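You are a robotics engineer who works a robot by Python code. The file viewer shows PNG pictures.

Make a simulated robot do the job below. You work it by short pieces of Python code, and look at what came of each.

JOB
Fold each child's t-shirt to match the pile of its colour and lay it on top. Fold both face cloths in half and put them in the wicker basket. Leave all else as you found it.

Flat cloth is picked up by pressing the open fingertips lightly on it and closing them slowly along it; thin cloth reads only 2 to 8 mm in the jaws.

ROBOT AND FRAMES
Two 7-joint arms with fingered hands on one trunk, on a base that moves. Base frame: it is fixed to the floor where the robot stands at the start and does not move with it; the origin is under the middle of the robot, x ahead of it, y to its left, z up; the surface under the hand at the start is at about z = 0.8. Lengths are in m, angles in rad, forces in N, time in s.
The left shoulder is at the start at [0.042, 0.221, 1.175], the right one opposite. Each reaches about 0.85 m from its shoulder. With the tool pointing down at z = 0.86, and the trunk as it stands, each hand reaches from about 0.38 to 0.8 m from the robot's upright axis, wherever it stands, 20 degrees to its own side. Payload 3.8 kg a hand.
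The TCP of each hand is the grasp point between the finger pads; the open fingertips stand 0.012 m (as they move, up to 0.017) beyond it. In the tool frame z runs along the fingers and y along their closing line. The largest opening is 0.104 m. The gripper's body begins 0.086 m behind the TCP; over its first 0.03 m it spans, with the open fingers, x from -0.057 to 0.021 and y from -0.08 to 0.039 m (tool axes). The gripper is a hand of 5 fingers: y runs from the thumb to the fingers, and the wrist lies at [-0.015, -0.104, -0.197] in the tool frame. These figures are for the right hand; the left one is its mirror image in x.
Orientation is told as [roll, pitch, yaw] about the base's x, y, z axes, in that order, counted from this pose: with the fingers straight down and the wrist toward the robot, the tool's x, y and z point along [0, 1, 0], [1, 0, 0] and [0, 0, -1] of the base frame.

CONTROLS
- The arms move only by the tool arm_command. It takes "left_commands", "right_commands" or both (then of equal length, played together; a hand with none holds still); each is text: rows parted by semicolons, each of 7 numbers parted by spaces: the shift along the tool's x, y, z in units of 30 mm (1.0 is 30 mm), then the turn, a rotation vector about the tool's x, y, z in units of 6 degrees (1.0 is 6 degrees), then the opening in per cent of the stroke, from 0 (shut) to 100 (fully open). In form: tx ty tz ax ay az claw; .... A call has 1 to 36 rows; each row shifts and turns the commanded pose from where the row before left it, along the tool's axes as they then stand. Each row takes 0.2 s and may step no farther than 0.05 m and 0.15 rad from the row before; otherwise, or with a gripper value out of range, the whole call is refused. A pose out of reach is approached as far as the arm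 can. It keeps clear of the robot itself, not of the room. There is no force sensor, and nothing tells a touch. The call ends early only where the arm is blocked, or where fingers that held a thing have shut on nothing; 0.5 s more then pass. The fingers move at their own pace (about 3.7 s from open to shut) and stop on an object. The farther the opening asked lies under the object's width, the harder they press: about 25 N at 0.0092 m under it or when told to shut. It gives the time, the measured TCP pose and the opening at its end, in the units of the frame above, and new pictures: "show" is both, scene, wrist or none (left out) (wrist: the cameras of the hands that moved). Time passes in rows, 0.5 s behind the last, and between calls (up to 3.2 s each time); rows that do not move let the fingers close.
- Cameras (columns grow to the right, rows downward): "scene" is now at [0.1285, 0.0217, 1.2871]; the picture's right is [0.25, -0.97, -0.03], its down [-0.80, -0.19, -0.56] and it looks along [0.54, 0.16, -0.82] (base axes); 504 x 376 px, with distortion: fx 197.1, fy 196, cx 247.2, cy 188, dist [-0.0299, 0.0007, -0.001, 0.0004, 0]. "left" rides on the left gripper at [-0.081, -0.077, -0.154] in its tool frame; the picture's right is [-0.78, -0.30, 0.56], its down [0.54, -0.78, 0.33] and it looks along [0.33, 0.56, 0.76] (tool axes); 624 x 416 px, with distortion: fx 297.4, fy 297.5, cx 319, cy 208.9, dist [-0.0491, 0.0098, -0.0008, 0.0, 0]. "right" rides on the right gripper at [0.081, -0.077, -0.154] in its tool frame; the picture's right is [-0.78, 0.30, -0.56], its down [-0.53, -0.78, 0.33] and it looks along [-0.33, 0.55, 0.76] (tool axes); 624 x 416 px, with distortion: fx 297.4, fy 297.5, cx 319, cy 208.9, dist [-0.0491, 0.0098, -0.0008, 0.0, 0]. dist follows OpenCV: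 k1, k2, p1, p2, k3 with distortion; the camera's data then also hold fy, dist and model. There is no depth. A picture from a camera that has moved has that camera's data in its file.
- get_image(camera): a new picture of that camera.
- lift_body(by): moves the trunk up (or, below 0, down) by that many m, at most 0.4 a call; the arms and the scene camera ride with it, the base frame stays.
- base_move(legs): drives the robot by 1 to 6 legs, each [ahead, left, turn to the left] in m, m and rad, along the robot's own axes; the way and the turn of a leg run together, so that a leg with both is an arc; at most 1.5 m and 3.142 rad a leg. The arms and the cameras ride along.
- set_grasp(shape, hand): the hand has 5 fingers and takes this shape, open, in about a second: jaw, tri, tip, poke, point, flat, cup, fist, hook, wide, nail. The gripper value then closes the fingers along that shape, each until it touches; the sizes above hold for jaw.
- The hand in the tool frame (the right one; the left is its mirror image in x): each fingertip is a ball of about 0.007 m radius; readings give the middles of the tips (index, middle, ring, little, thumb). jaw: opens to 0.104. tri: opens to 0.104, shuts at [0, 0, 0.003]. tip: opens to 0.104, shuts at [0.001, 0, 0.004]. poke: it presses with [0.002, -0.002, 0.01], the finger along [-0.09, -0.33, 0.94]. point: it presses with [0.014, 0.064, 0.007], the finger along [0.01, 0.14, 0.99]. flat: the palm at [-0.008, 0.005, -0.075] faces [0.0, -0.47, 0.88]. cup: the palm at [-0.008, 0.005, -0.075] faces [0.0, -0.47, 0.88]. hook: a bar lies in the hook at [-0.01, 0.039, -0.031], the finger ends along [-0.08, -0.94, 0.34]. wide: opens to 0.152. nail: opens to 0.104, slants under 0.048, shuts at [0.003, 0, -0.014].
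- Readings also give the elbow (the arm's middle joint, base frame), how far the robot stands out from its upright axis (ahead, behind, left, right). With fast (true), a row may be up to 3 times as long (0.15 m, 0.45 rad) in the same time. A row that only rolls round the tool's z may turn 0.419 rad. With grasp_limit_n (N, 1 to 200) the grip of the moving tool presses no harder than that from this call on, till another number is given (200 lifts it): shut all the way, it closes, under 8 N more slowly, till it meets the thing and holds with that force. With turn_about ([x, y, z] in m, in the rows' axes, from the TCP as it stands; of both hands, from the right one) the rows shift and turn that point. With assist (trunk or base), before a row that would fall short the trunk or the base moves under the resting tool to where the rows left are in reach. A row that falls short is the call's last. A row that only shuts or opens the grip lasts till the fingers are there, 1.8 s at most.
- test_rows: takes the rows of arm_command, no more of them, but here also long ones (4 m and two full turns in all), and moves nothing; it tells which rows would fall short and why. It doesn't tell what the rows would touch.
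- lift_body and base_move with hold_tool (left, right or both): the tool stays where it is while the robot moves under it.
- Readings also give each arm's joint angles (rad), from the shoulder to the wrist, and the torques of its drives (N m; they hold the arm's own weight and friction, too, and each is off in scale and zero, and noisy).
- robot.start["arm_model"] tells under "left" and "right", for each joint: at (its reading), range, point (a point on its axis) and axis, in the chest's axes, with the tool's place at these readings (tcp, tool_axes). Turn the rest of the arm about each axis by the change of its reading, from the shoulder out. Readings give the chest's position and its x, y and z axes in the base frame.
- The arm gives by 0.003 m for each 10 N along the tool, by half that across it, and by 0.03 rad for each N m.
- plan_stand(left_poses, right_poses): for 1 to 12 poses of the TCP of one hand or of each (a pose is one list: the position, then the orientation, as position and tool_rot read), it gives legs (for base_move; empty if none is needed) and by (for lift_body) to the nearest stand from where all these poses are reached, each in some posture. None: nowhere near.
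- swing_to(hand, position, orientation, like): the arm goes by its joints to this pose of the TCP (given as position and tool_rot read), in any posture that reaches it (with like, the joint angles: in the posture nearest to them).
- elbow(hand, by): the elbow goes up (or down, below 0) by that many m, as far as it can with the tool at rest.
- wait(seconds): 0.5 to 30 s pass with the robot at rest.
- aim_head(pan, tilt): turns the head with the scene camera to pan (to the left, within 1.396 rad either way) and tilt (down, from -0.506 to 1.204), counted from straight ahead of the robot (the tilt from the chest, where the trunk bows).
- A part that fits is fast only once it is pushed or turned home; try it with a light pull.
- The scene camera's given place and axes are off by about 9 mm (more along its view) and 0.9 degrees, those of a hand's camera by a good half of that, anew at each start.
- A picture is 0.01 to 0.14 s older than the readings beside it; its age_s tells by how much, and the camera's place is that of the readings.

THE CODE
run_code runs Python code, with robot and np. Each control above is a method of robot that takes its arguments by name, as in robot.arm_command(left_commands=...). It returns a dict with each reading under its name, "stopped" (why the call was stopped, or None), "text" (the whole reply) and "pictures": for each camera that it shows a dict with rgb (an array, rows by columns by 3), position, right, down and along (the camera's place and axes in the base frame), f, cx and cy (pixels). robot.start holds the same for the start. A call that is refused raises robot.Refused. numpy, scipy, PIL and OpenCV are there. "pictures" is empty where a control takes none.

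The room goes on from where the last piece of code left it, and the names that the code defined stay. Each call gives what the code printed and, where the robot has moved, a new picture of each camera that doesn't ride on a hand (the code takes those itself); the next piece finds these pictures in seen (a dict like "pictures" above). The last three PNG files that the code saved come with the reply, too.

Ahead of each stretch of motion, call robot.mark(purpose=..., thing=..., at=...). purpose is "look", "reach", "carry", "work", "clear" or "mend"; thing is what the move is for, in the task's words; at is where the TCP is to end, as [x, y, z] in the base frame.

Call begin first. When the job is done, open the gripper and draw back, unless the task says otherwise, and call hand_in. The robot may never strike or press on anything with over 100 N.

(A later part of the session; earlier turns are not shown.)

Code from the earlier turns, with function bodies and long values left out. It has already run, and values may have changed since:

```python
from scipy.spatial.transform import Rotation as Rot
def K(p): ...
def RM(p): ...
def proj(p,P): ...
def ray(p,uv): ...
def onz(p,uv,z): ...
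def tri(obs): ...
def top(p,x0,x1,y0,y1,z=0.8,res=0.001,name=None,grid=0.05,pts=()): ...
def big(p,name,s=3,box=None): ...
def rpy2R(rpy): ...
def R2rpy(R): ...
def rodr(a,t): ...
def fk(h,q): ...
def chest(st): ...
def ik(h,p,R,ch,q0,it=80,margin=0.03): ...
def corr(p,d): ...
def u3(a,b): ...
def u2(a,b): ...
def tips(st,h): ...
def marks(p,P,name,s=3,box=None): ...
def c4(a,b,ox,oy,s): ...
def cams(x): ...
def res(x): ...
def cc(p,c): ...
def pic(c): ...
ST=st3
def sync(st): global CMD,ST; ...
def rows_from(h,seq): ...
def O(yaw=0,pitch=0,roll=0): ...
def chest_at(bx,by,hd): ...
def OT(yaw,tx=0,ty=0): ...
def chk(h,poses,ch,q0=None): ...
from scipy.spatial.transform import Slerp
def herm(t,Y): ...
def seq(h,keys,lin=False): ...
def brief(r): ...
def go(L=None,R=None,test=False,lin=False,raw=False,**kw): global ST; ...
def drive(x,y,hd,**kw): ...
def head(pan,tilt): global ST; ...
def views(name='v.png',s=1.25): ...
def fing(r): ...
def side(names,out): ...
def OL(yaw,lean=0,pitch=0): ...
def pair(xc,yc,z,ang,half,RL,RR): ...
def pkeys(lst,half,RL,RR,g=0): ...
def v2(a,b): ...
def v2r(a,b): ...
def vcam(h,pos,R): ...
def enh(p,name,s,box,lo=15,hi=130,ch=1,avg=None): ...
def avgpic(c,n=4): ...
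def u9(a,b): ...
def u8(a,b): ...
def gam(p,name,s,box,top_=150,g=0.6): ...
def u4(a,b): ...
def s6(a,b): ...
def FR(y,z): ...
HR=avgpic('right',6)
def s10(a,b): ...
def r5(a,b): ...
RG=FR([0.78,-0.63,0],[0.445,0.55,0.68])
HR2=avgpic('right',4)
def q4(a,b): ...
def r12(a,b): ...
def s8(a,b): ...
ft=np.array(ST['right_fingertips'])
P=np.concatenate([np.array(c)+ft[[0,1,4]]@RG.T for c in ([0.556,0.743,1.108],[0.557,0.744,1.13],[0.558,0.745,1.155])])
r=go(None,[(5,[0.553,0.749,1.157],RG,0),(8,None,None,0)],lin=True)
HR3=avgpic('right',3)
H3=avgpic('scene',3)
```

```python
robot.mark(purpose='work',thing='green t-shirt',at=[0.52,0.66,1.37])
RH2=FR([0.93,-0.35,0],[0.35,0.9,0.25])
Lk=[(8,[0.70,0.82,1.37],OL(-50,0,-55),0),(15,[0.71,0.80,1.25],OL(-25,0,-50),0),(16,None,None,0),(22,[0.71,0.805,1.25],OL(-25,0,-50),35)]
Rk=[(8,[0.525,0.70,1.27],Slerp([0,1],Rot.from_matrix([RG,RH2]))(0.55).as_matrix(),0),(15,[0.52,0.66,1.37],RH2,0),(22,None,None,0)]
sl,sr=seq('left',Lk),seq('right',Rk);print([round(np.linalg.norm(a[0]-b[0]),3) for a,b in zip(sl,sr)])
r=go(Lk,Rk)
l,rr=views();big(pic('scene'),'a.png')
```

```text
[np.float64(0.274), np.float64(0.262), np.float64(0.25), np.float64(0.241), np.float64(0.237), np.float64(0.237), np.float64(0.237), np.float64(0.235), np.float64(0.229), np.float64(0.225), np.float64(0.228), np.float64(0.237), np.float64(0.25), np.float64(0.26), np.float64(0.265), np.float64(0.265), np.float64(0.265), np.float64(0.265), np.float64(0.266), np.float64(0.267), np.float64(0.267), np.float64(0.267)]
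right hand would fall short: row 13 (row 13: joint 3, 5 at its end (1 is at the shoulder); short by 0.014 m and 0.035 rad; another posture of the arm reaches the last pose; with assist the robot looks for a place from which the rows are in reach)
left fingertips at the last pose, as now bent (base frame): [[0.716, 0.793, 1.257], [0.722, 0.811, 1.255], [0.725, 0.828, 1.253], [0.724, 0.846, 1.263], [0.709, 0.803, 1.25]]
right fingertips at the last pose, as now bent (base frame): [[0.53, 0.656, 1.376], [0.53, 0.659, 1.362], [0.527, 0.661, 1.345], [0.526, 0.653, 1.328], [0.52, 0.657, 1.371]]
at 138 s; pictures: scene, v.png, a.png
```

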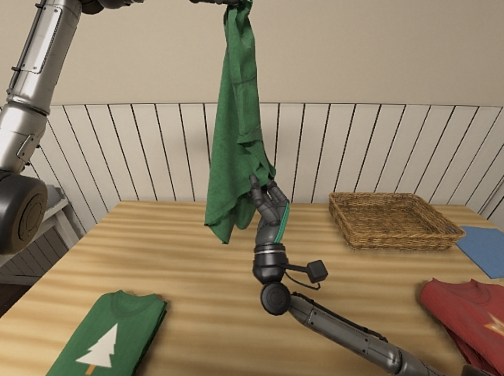

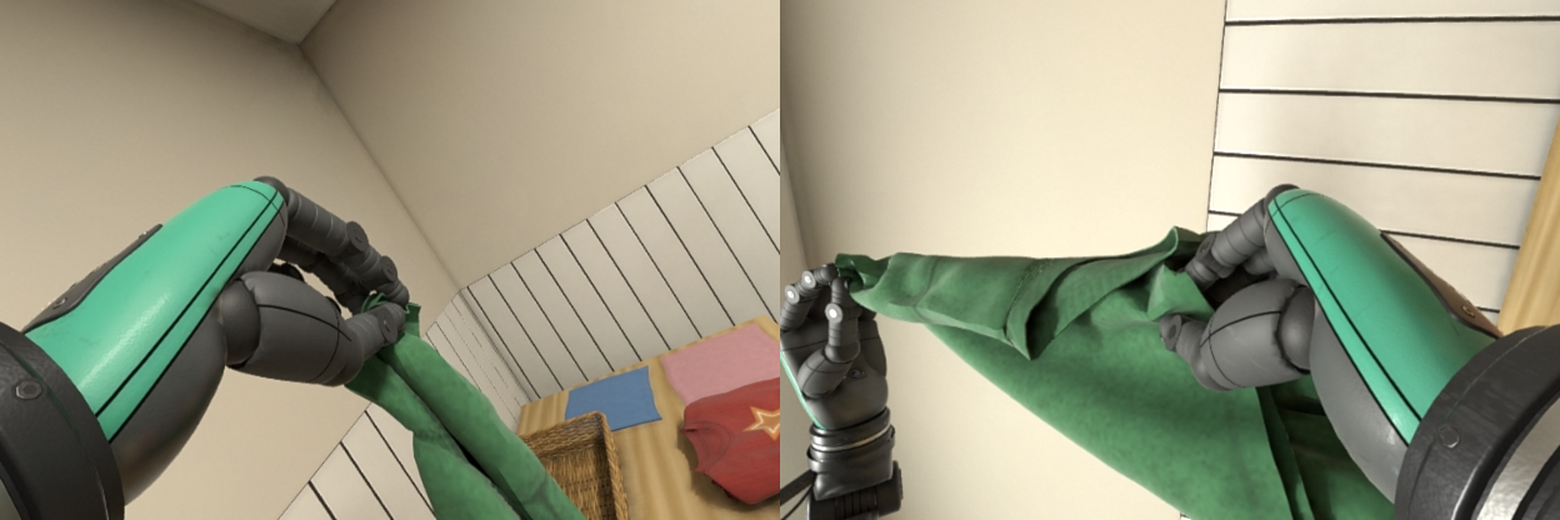

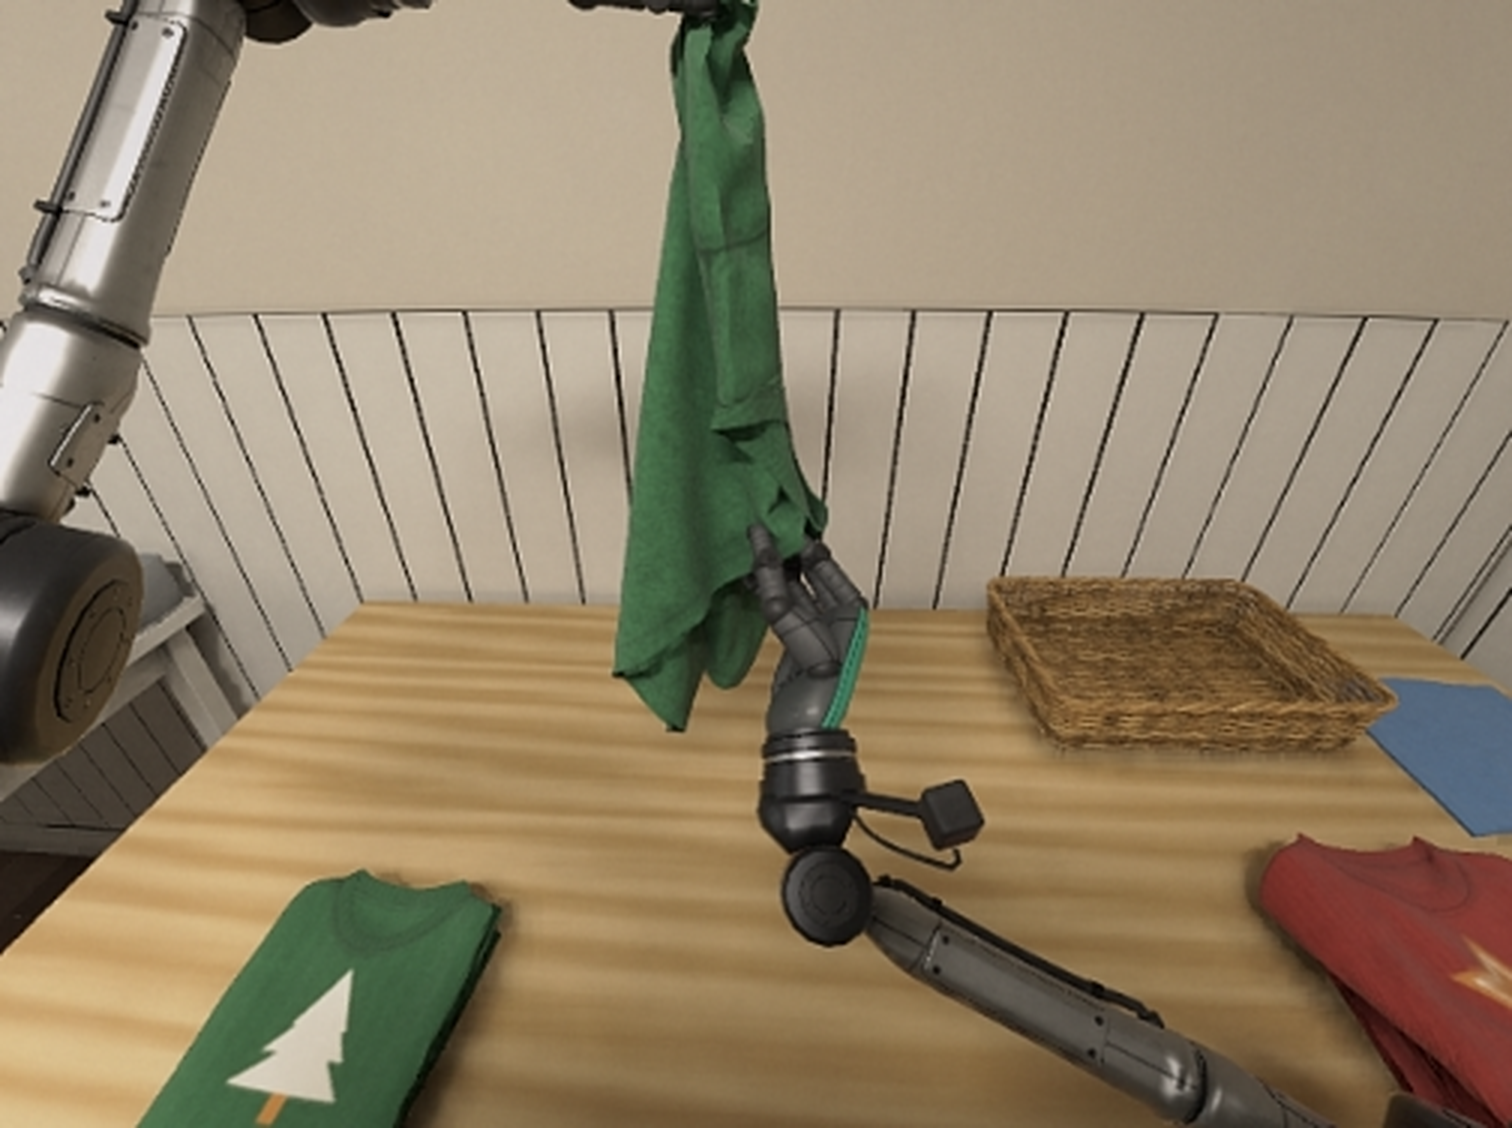

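```python
print(ST['right_joint angles'],ST['left_joint angles'])
def tst(h,keys):
    t=robot.test_rows(**{h+'_commands':rows_from(h,[(np.array(p,float),R,0) for p,R in keys])})['text']
    return t.split('\n')[0][:230]
for p,z in [([0.58,0.66,1.34],[0.35,0.9,0.25]),([0.56,0.66,1.34],[0.3,0.95,0.0]),([0.56,0.66,1.34],[0.15,0.95,-0.25]),([0.60,0.68,1.33],[0.35,0.9,0.0]),([0.56,0.66,1.30],[0.35,0.9,0.45])]:
    R_=FR([1,-0.3,0],z)
    print(p,z,tst('right',[(p,R_)]))
    print('    ',tst('right',[(p,R_),([0.76,0.55,1.26],FR([0.7,-0.7,0],[0.7,0.7,0])),([0.55,0.55,1.03],FR([0.9,-0.3,0],[0.3,0.9,-0.3])),([0.33,0.55,0.85],FR([1,0,0],[0,0.75,-0.65]))]))
```

```text
[0.696, 0.483, -1.061, 1.974, 1.777, 1.042, 0.607] [1.728, 0.318, -0.475, 1.066, 2.033, -1.257, -0.581]
[0.58, 0.66, 1.34] [0.35, 0.9, 0.25] every row is in reach
     right hand would fall short: row 2 (row 2: joint 3, 5 at its end (1 is at the shoulder); short by 0.066 m and 0.175 rad; another posture of the arm reaches the last pose; with assist the robot looks for a place from which the rows
[0.56, 0.66, 1.34] [0.3, 0.95, 0.0] right hand would fall short: row 1 (row 1: joint 3, 5 at its end (1 is at the shoulder); short by 0.03 m and 0.122 rad; another posture of the arm reaches the last pose; with assist the robot looks for a place from which the rows 
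     right hand would fall short: row 1, 2 (row 1: joint 3, 5 at its end (1 is at the shoulder); short by 0.03 m and 0.122 rad; another posture of the arm reaches the last pose; with assist the robot looks for a place from which the ro
[0.56, 0.66, 1.34] [0.15, 0.95, -0.25] right hand would fall short: row 1 (row 1: joint 3, 5 at its end (1 is at the shoulder); short by 0.043 m and 0.244 rad; another posture of the arm reaches the last pose; with assist the robot looks for a place from which the rows
     right hand would fall short: row 1, 2 (row 1: joint 3, 5 at its end (1 is at the shoulder); short by 0.043 m and 0.244 rad; another posture of the arm reaches the last pose; with assist the robot looks for a place from which the r
[0.6, 0.68, 1.33] [0.35, 0.9, 0.0] right hand would fall short: row 1 (row 1: joint 3, 5 at its end (1 is at the shoulder); short by 0.011 m and 0.052 rad; another posture of the arm reaches the last pose; with assist the robot looks for a place from which the rows
     right hand would fall short: row 1, 2 (row 1: joint 3, 5 at its end (1 is at the shoulder); short by 0.011 m and 0.052 rad; another posture of the arm reaches the last pose; with assist the robot looks for a place from which the r
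[0.56, 0.66, 1.3] [0.35, 0.9, 0.45] every row is in reach
     right hand would fall short: row 2 (row 2: joint 3, 5 at its end (1 is at the shoulder); short by 0.045 m and 0.14 rad; another posture of the arm reaches the last pose; with assist the robot looks for a place from which the rows
at 138 s; pictures: scene
```

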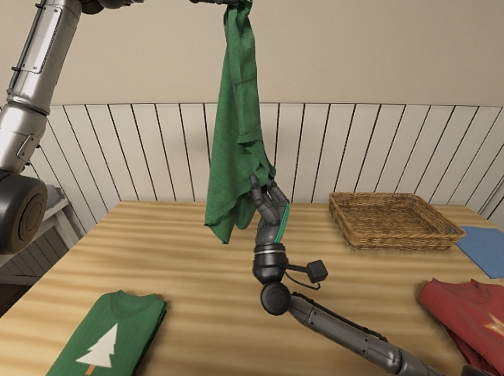

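```python
def fkw(h,q,ch=None):
    c,C_=ch or chest(ST);t,R_,P,A=fk(h,q);return C_@t+c,C_@R_,P@C_.T+c
def jpath(h,q1,n,g0,g1,q0=None):
    q0=np.array(ST[h+'_joint angles']) if q0 is None else q0
    p0,R0_,_=fkw(h,q0);dp=CMD[h][0]-p0;out=[]
    for i in range(1,n+1):
        s=i/n;s=0.5*s+0.5*(3*s*s-2*s**3);p,R_,_=fkw(h,q0+(q1-q0)*s);out.append((p+dp*(1-s),R_,g0+(g1-g0)*i/n))
    return out
def tseq(**S):
    return robot.test_rows(**{h+'_commands':rows_from(h,s) for h,s in S.items()})['text'].split('\n')[0][:260]
ch=chest(ST);qr=np.array(ST['right_joint angles'])
for p,z,y in [([0.54,0.70,1.35],[-0.1,0.95,0.2],[1,0.1,0]),([0.54,0.70,1.35],[0.0,0.95,0.0],[1,0.0,0]),([0.52,0.70,1.35],[-0.25,0.95,0.3],[1,0.25,0])]:
    R_=FR(y,z)
    q,e,P=ik('right',p,R_,ch,[1.2,0.6,-1.1,1.8,1.6,-0.5,0.6],it=200);print(q,e,P[3])
    s=jpath('right',q,16,0,0);print(np.array([a[0] for a in s])[[3,7,11,15]].round(3).tolist())
    print(tseq(right=s))
    s2=s+[(np.array(pp),RR,0) for pp,RR in [([0.75,0.55,1.26],FR([0.7,-0.3,0.6],[0.6,0.6,-0.5])),([0.55,0.55,1.03],FR([0.9,0,0.3],[0.2,0.75,-0.6])),([0.33,0.55,0.85],FR([0.9,0.4,0.3],[0,0.6,-0.8]))]]
    print(tseq(right=s2))
```

```text
[ 1.3415  1.0134 -0.8067  1.9611  1.985  -0.3619  1.3358] 0.00023331912191309112 [0.2497 0.2977 1.1368]
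[[0.569, 0.755, 1.204], [0.574, 0.75, 1.266], [0.56, 0.727, 1.319], [0.54, 0.7, 1.35]]
every row is in reach
every row is in reach
[ 1.4567  1.0224 -0.8128  1.9822  1.6544 -0.5633  1.6058] 1.572930368651358e-05 [0.251  0.2962 1.1569]
[[0.557, 0.764, 1.219], [0.55, 0.77, 1.283], [0.544, 0.742, 1.325], [0.54, 0.7, 1.35]]
every row is in reach
every row is in reach
[ 1.187   0.9437 -0.661   1.9399  2.2957 -0.4399  1.0437] 1.2760292624355789e-05 [0.255  0.3084 1.1073]
[[0.579, 0.752, 1.194], [0.588, 0.743, 1.252], [0.561, 0.722, 1.312], [0.52, 0.7, 1.35]]
every row is in reach
every row is in reach
at 138 s; pictures: scene
```

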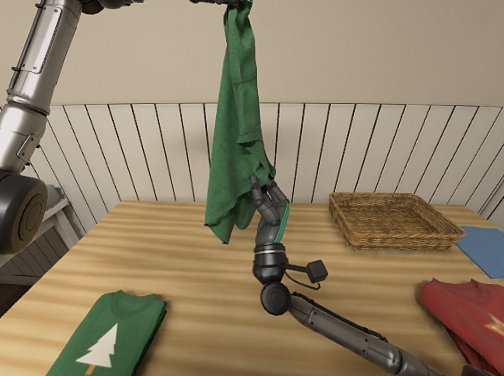

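```python
RH2=FR([1,0.1,0],[-0.1,0.95,0.2])
q,e,P=ik('right',[0.54,0.70,1.35],RH2,ch,[1.2,0.6,-1.1,1.8,1.6,-0.5,0.6],it=200)
sr=jpath('right',q,16,0,0)
sl=seq('left',[(5,[0.675,0.80,1.41],OL(-62,0,-55),0),(10,[0.74,0.82,1.33],OL(-42,0,-55),0),(16,[0.735,0.81,1.23],OL(-25,0,-50),0),(17,None,None,0),(23,[0.735,0.815,1.23],None,35),(29,[0.70,0.93,1.25],OL(-30,0,-55),35)])
print([float(round(np.linalg.norm(a[0]-b[0]),3)) for a,b in zip(sl,sr)])
robot.mark(purpose='work',thing='green t-shirt',at=[0.54,0.70,1.35])
r=go(sl,sr,raw=True)
robot.wait(seconds=1.0)
l,rr=views();H4=avgpic('scene',3);big(H4,'a.png');print(ST['right_joint angles'])
```

```text
[0.273, 0.26, 0.247, 0.234, 0.221, 0.208, 0.198, 0.192, 0.191, 0.192, 0.195, 0.203, 0.215, 0.23, 0.244, 0.254]
t 145.1 stopped: None chest z 1.1796
  left [0.7005 0.93   1.2496] err mm [ 0.5  0.  -0.4] rot err [-0.005 -0.002  0.003] gap 0.0352 tipz [1.2614 1.2603 1.2635 1.2193] elbow [0.266, 1.198, 1.117]
  right [0.5416 0.6952 1.3509] err mm [ 1.5 -4.6  0.9] rot err [ 0.005 -0.003 -0.005] gap 0.0004 tipz [1.3508 1.334  1.3186 1.3413] elbow [0.2459, 0.2939, 1.142]
[1.367, 1.037, -0.84, 1.96, 2.04, -0.339, 1.293]
at 147 s; pictures: scene, v.png, a.png
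```

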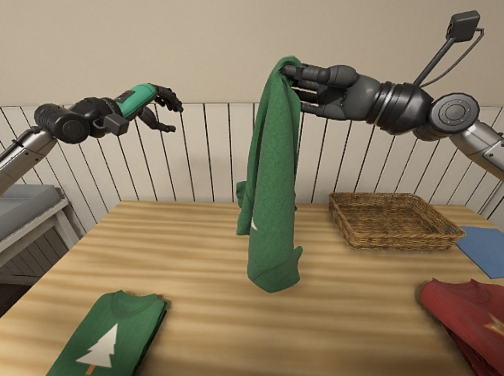

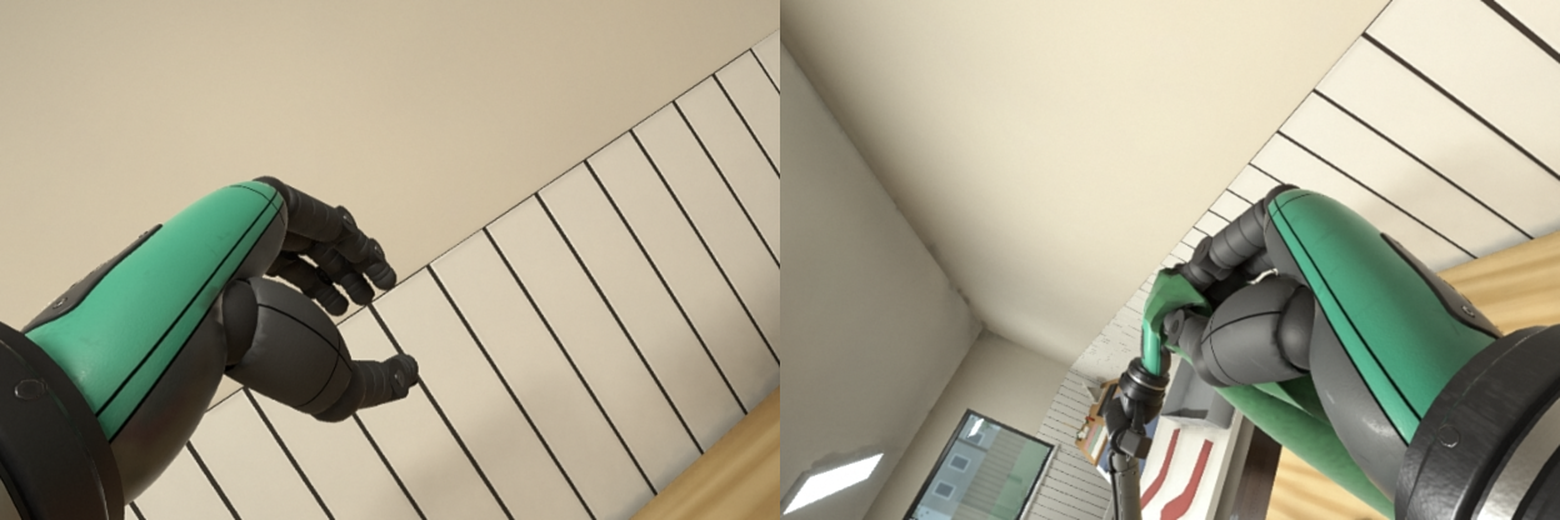

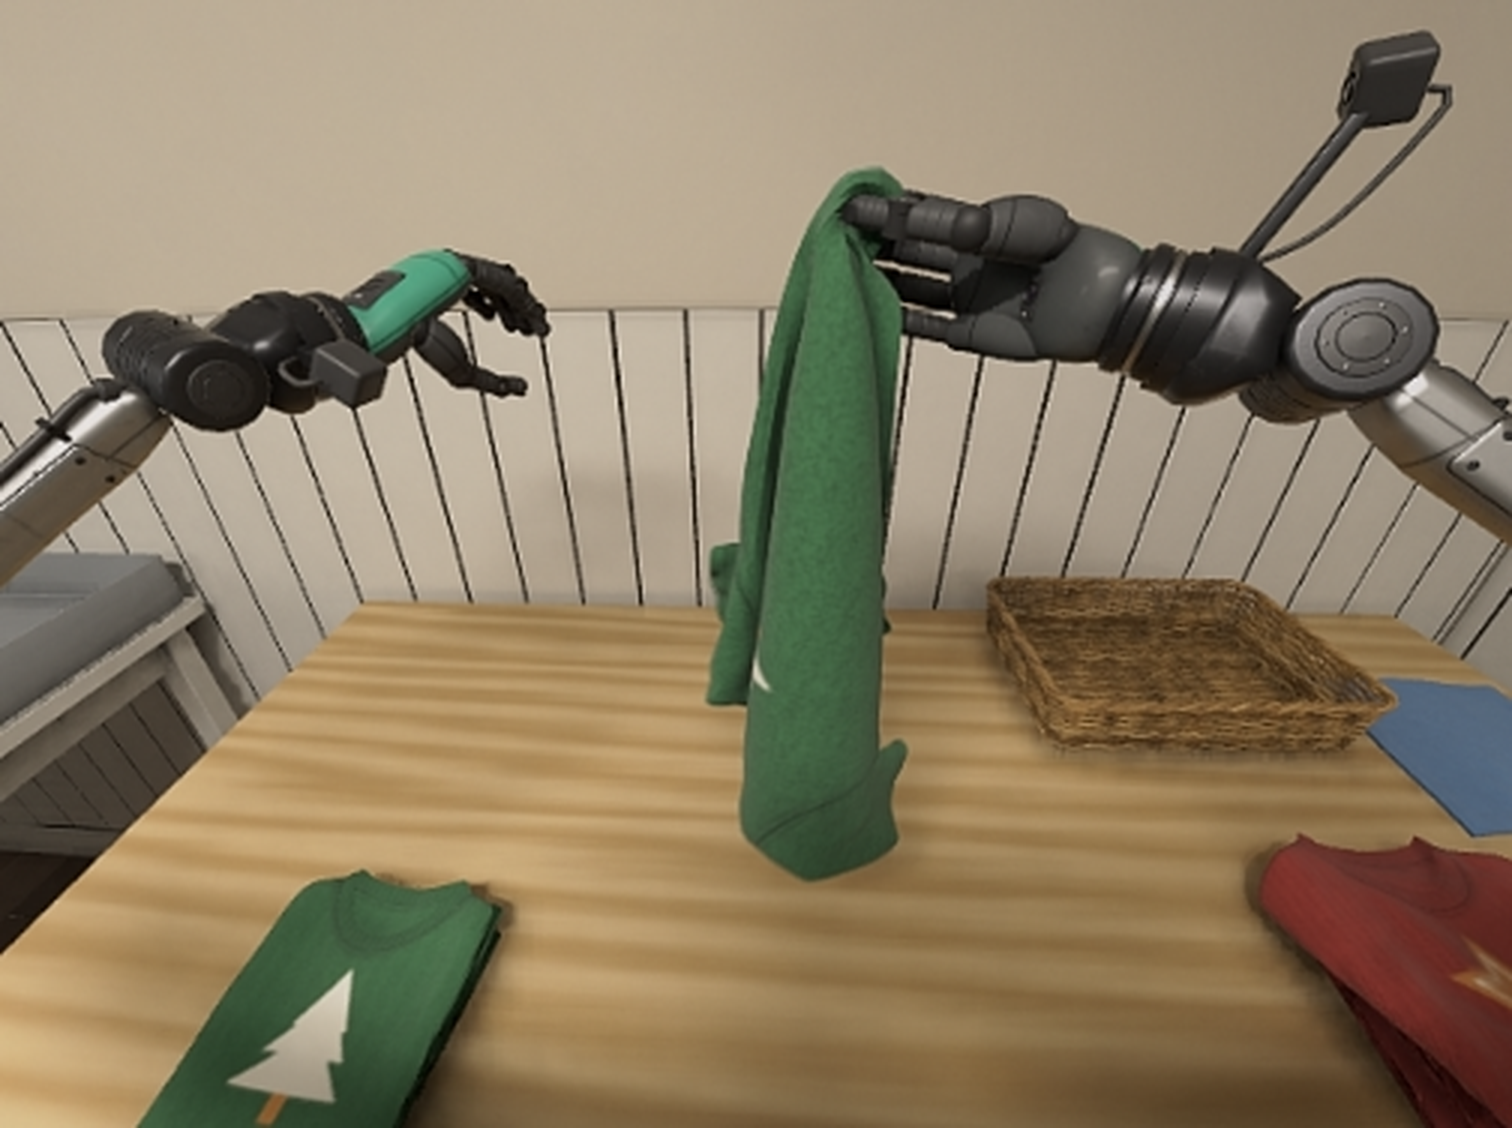

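```python
robot.mark(purpose='work',thing='green t-shirt',at=[0.34,0.66,0.85])
RE=FR([0.9,0.4,0.3],[0,0.6,-0.8])
Rk=[(9,[0.73,0.68,1.27],FR([0.85,-0.3,0.4],[0.45,0.8,-0.3]),0),(14,[0.62,0.66,1.15],FR([0.9,-0.1,0.35],[0.3,0.8,-0.45]),0),(19,[0.50,0.665,1.04],FR([0.9,0.1,0.3],[0.15,0.72,-0.65]),0)]
Lk=[(6,[0.68,1.00,1.20],OL(-30,0,-45),45),(19,[0.58,0.98,1.02],OL(-25,0,-15),55)]
r=go(Lk,Rk)
H5=head(0.0,0.8);l,rr=views();big(H5,'a.png')
```

```text
t 151.7 stopped: None chest z 1.1796
  left [0.5795 0.9801 1.0193] err mm [-0.5  0.1 -0.7] rot err [-0.     0.002 -0.001] gap 0.0555 tipz [1.0172 1.0165 1.0218 0.9999] elbow [0.1851, 1.2481, 1.1271]
  right [0.5015 0.6628 1.0408] err mm [ 1.5 -2.2  0.8] rot err [ 0.005 -0.004 -0.005] gap 0.0004 tipz [1.0371 1.0268 1.0165 1.0357] elbow [0.158, 0.253, 1.1499]
at 153 s; pictures: scene, v.png, a.png
```

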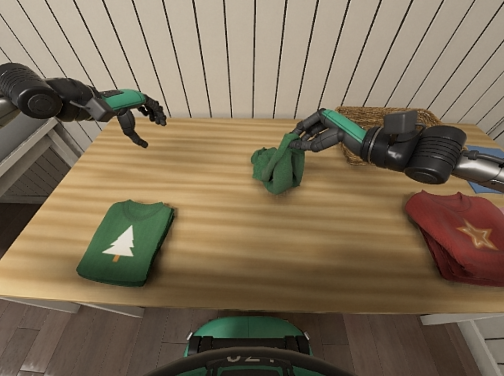

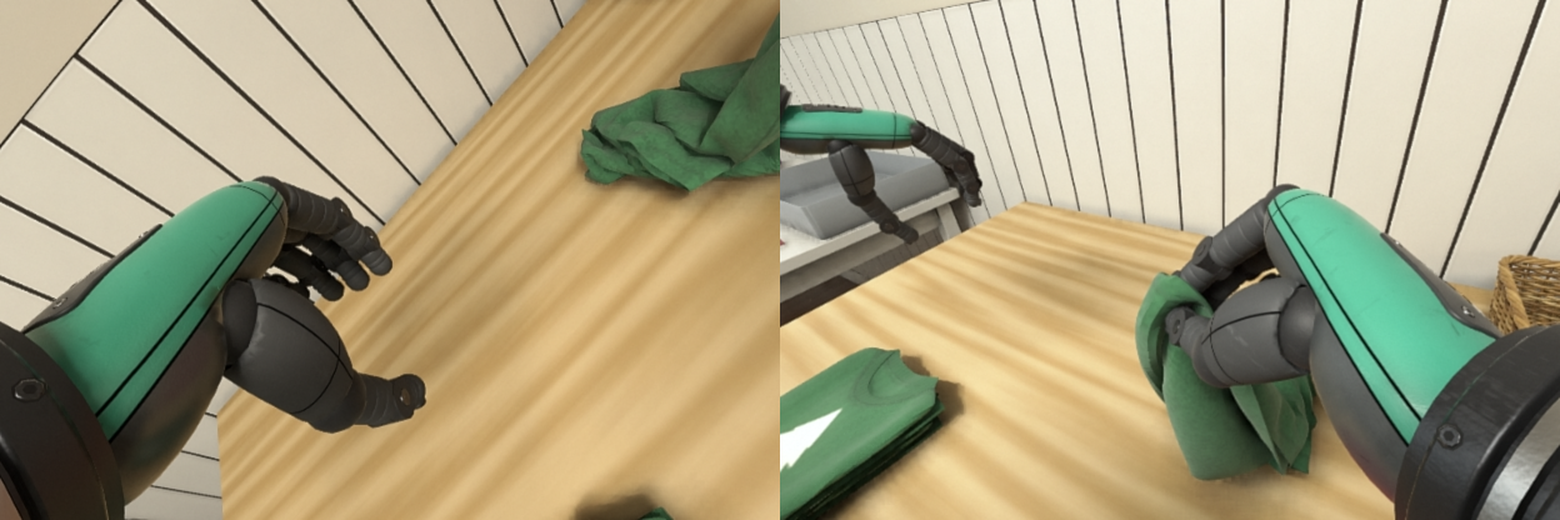

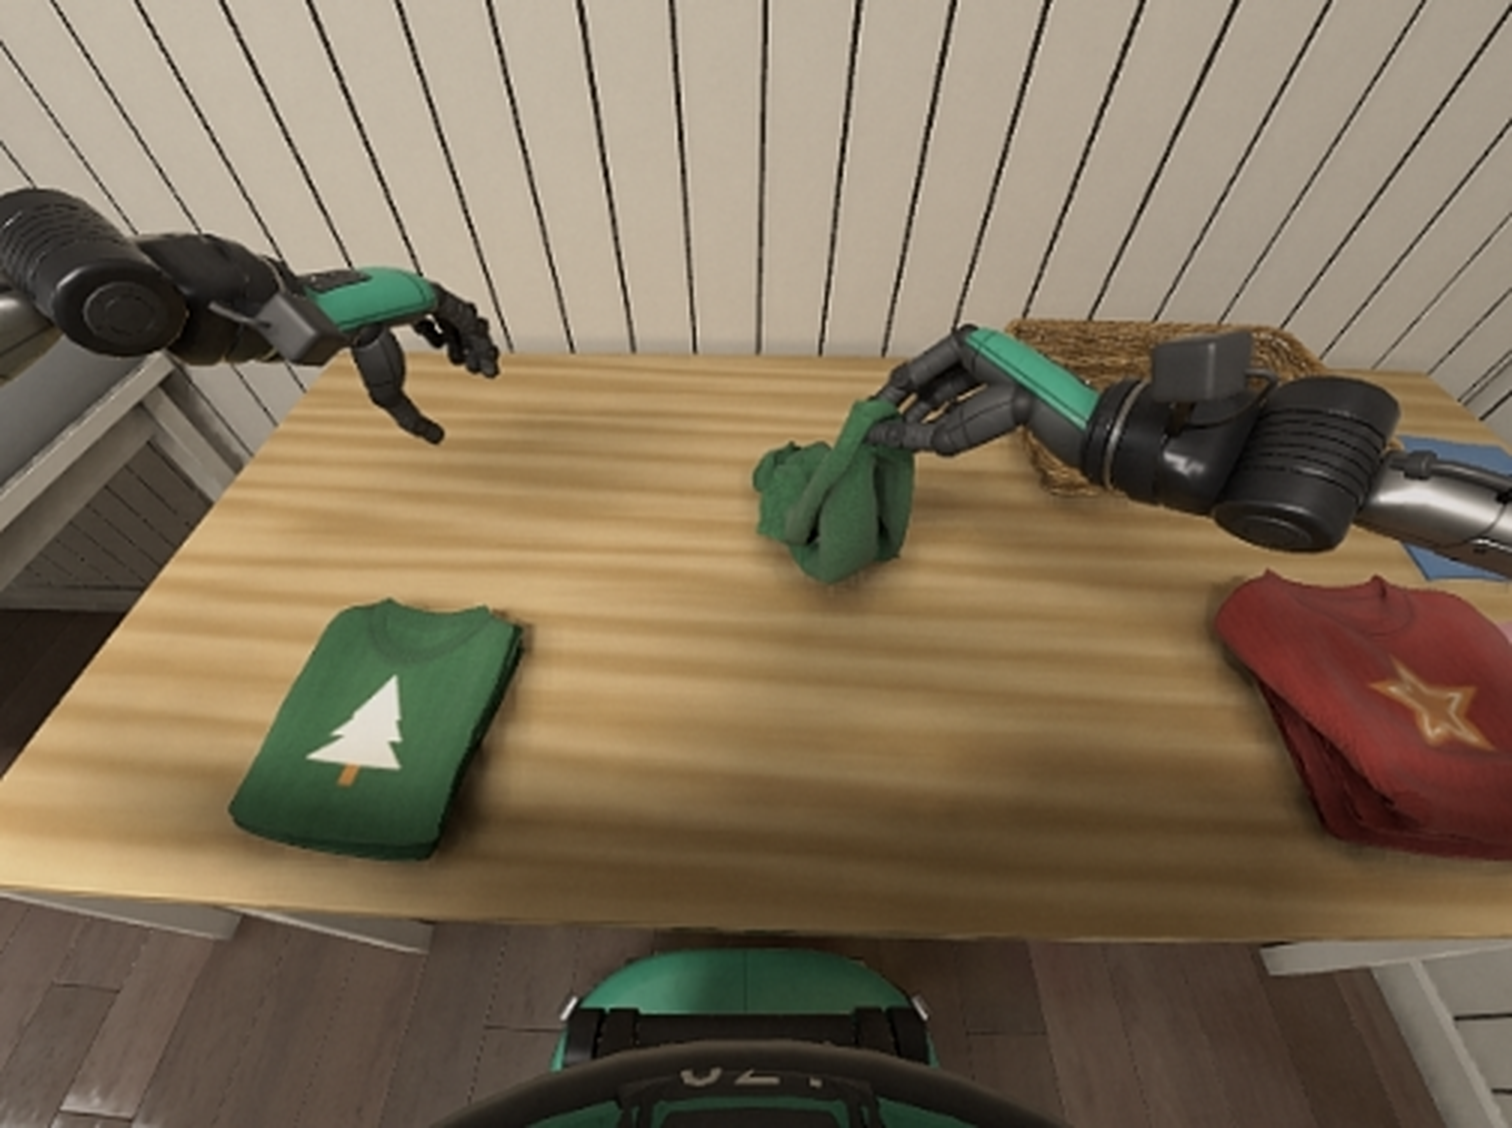

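```python
H5=avgpic('scene',4);HR=avgpic('right',4);HL=avgpic('left',3)
gam(H5,'a.png',14,(240,125,315,200),120,0.65);gam(HR,'b.png',7,(275,210,450,400),120,0.65);gam(HL,'c.png',7,(450,0,624,170),120,0.65)
```

```text
at 153 s; pictures: a.png, b.png, c.png
```

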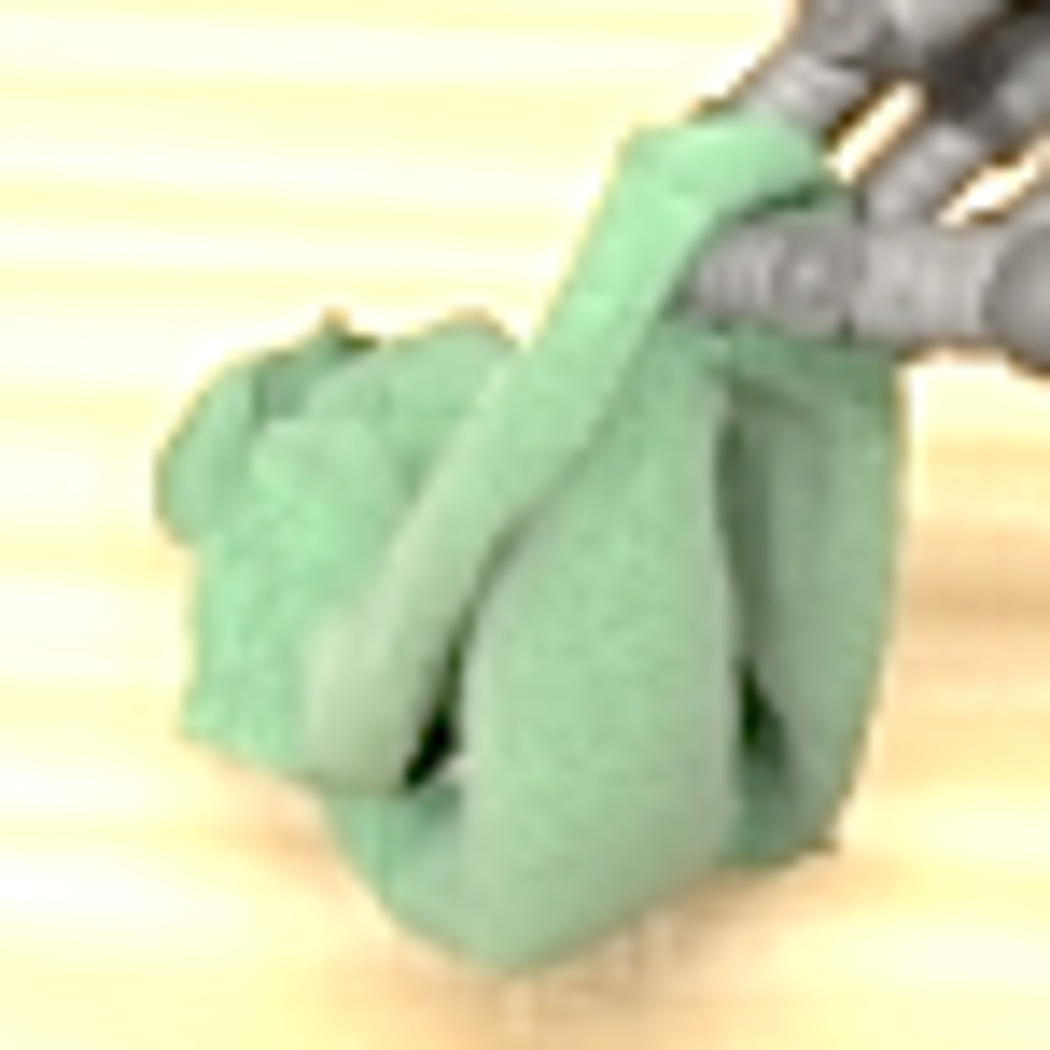

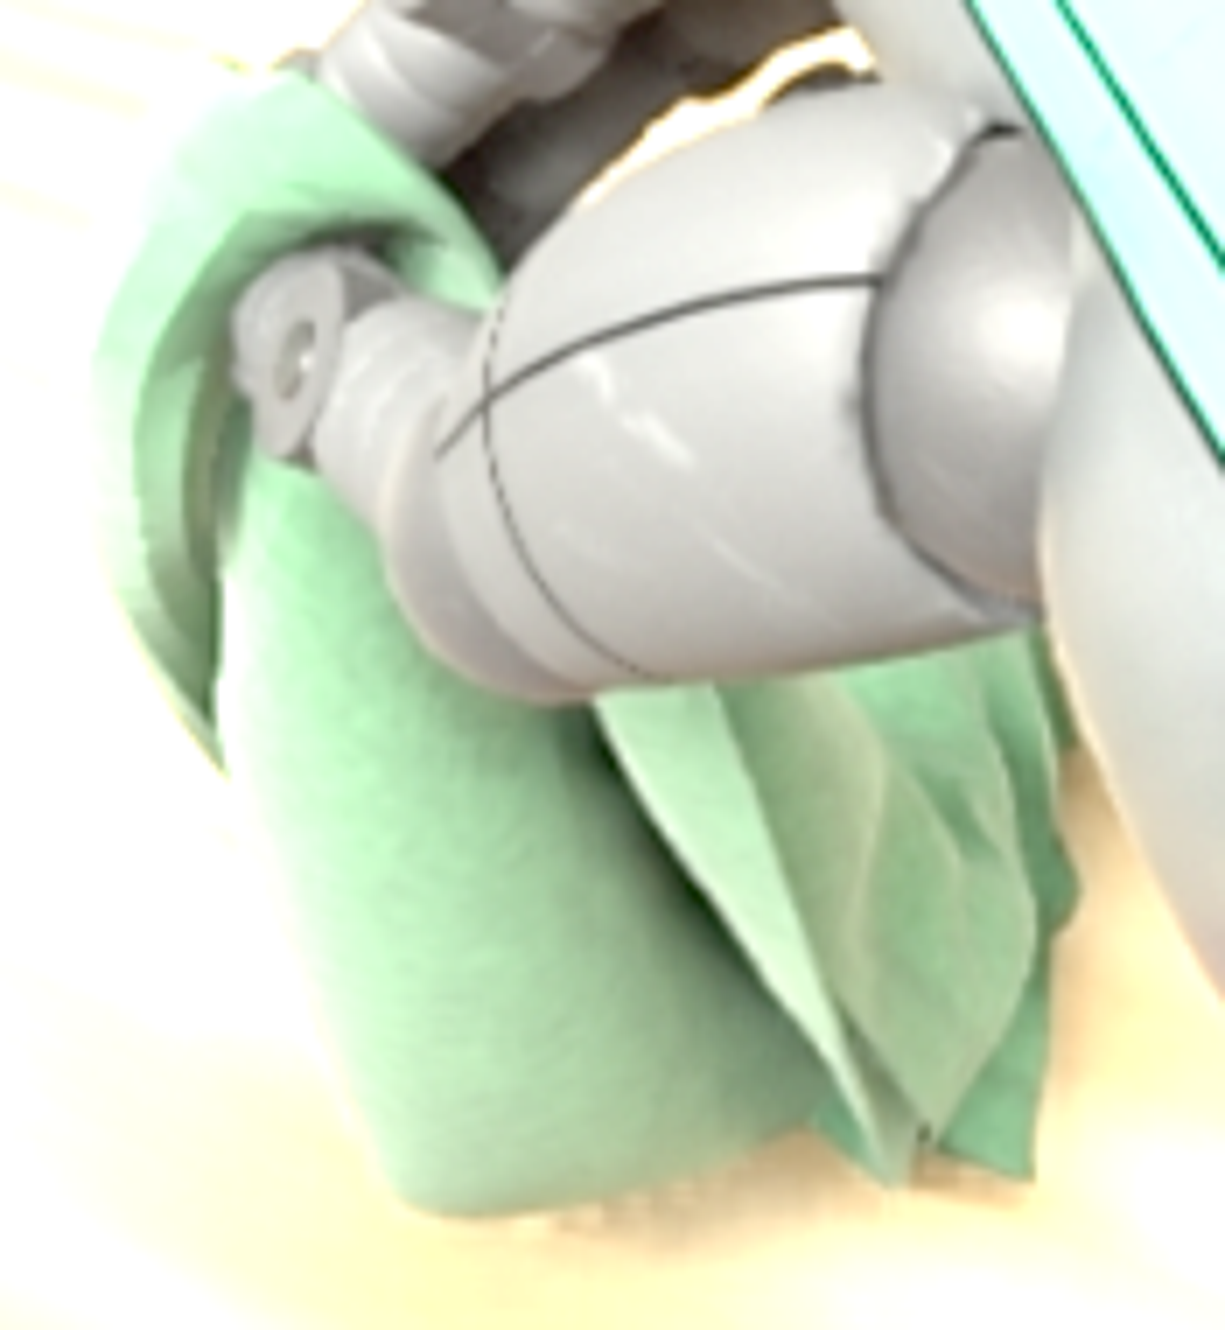

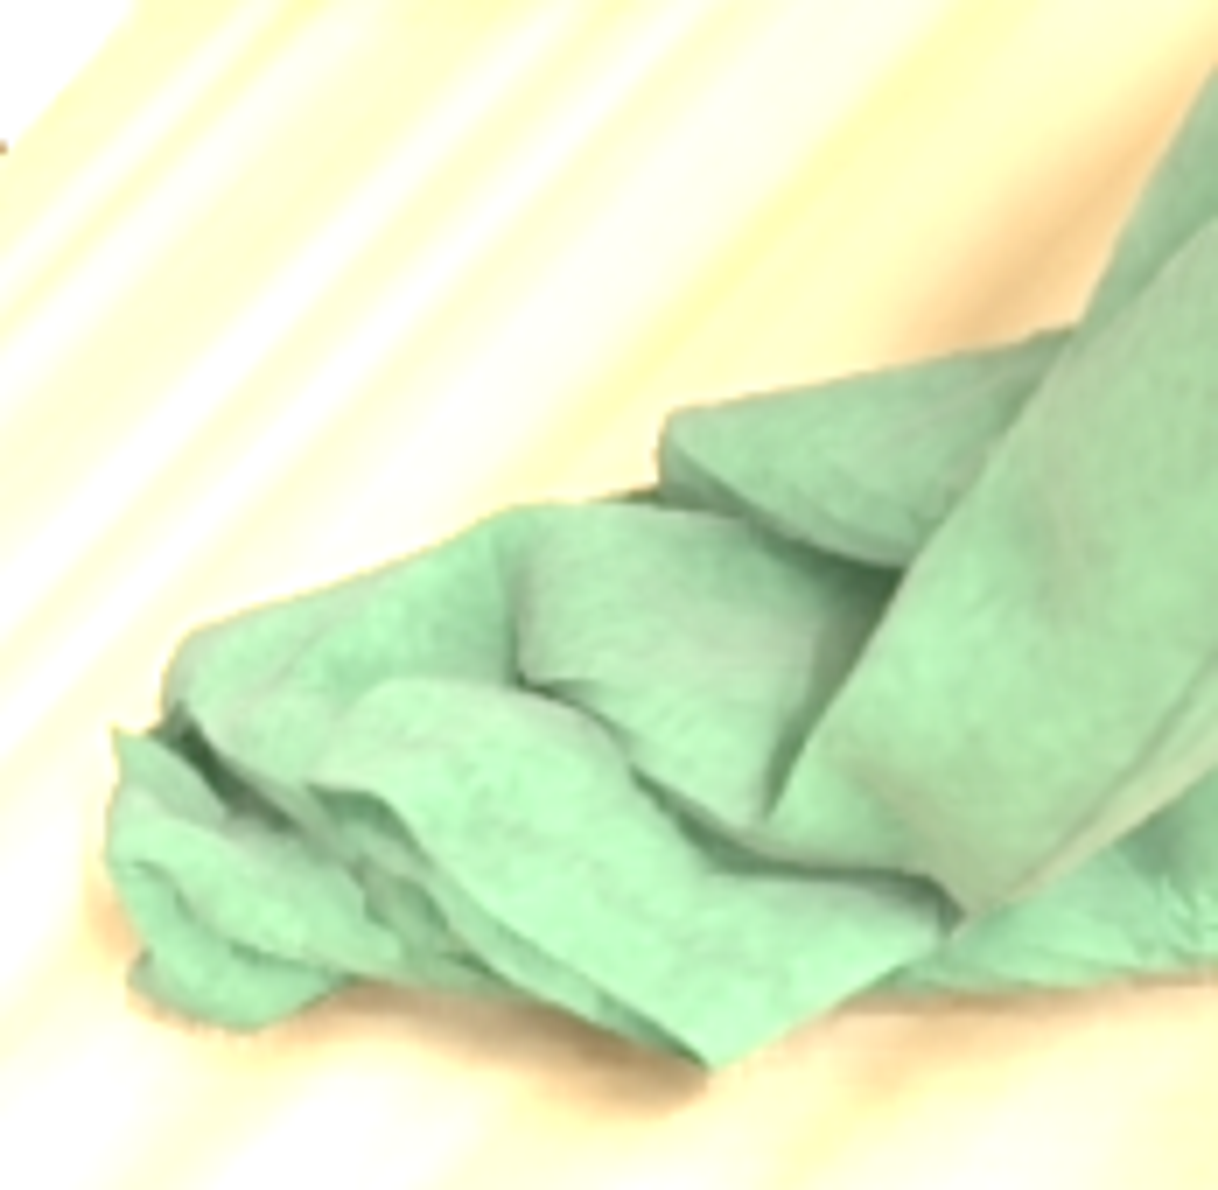

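```python
def b7(a,b):return c4(a,b,275,210,7)
def a14(a,b):return c4(a,b,240,125,14)
print('corner',tri([(HR,b7(1030,1178)),(H5,a14(836,846))]),onz(HR,b7(1030,1178),0.805),onz(H5,a14(836,846),0.805))
print('belly',tri([(HR,b7(430,1210)),(H5,a14(515,965))]))
print('fold',onz(HR,b7(895,1187),0.806))
RE=OL(50,8,-10)
Rk=[(6,[0.42,0.675,0.96],Slerp([0,1],Rot.from_matrix([CMD['right'][1],RE]))(0.5).as_matrix(),0),(13,[0.335,0.70,0.87],RE,0)]
Lk=[(13,[0.60,0.76,0.96],OL(-65,0,-12),55)]
print(go(Lk,Rk,test=True))
```

```text
corner (array([0.5874, 0.5812, 0.8037]), [0.5225679273460075, 0.1657015939248398]) [[0.5861 0.5809 0.805 ]] [[0.5868 0.5819 0.805 ]]
belly (array([0.528 , 0.6663, 0.8366]), [1.0447650899294012, 0.3431501788322985])
fold [[0.5752 0.6015 0.806 ]]
right hand would fall short: row 10, 11, 13 (row 10: joint 4 at its end (1 is at the shoulder); short by 0.021 m and 0.07 rad; the last pose is in reach with the trunk moved by 0.05 m; with assist the robot looks for a place from which the rows are in reach)
left fingertips at the last pose, as now bent (base frame): [[0.609, 0.725, 0.964], [0.625, 0.732, 0.963], [0.64, 0.739, 0.968], [0.653, 0.746, 0.98], [0.585, 0.791, 0.95]]
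right fingertips at the last pose, as now bent (base frame): [[0.338, 0.708, 0.869], [0.352, 0.7, 0.868], [0.359, 0.683, 0.868], [0.371, 0.672, 0.878], [0.341, 0.7, 0.874]]
False
at 153 s; pictures: scene
```

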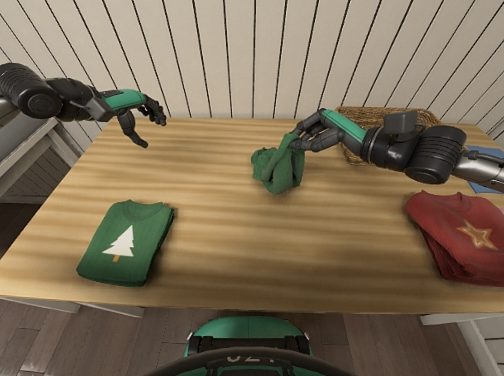

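```python
robot.mark(purpose='reach',thing='green t-shirt',at=[0.595,0.595,0.812])
RE=OL(68,5,0)
Rk=[(6,[0.42,0.635,0.955],Slerp([0,1],Rot.from_matrix([CMD['right'][1],RE]))(0.5).as_matrix(),0),(13,[0.345,0.575,0.87],RE,0),(19,None,None,0)]
Lk=[(7,[0.61,0.90,1.0],OL(-38,0,-12),55),(19,[0.60,0.635,0.915],OL(-55,0,-6),55)]
r=go(Lk,Rk)
H5=avgpic('scene',3);HR=avgpic('right',3);HL=avgpic('left',3)
big(HL,'a.png',2);big(HR,'b.png',2);gam(H5,'c.png',8,(220,120,360,260),130,0.7)
```

```text
t 157.2 stopped: None chest z 1.1795
  left [0.6    0.6347 0.9151] err mm [ 0.  -0.3  0.1] rot err [ 0.001  0.001 -0.001] gap 0.0559 tipz [0.9074 0.9067 0.9121 0.9011] elbow [0.3519, 1.0131, 1.065]
  right [0.3463 0.5743 0.8709] err mm [ 1.3 -0.7  0.9] rot err [ 0.007  0.001 -0.007] gap 0.0007 tipz [0.8607 0.8586 0.861  0.8664] elbow [0.112, 0.243, 1.1611]
at 158 s; pictures: scene, a.png, b.png, c.png
```

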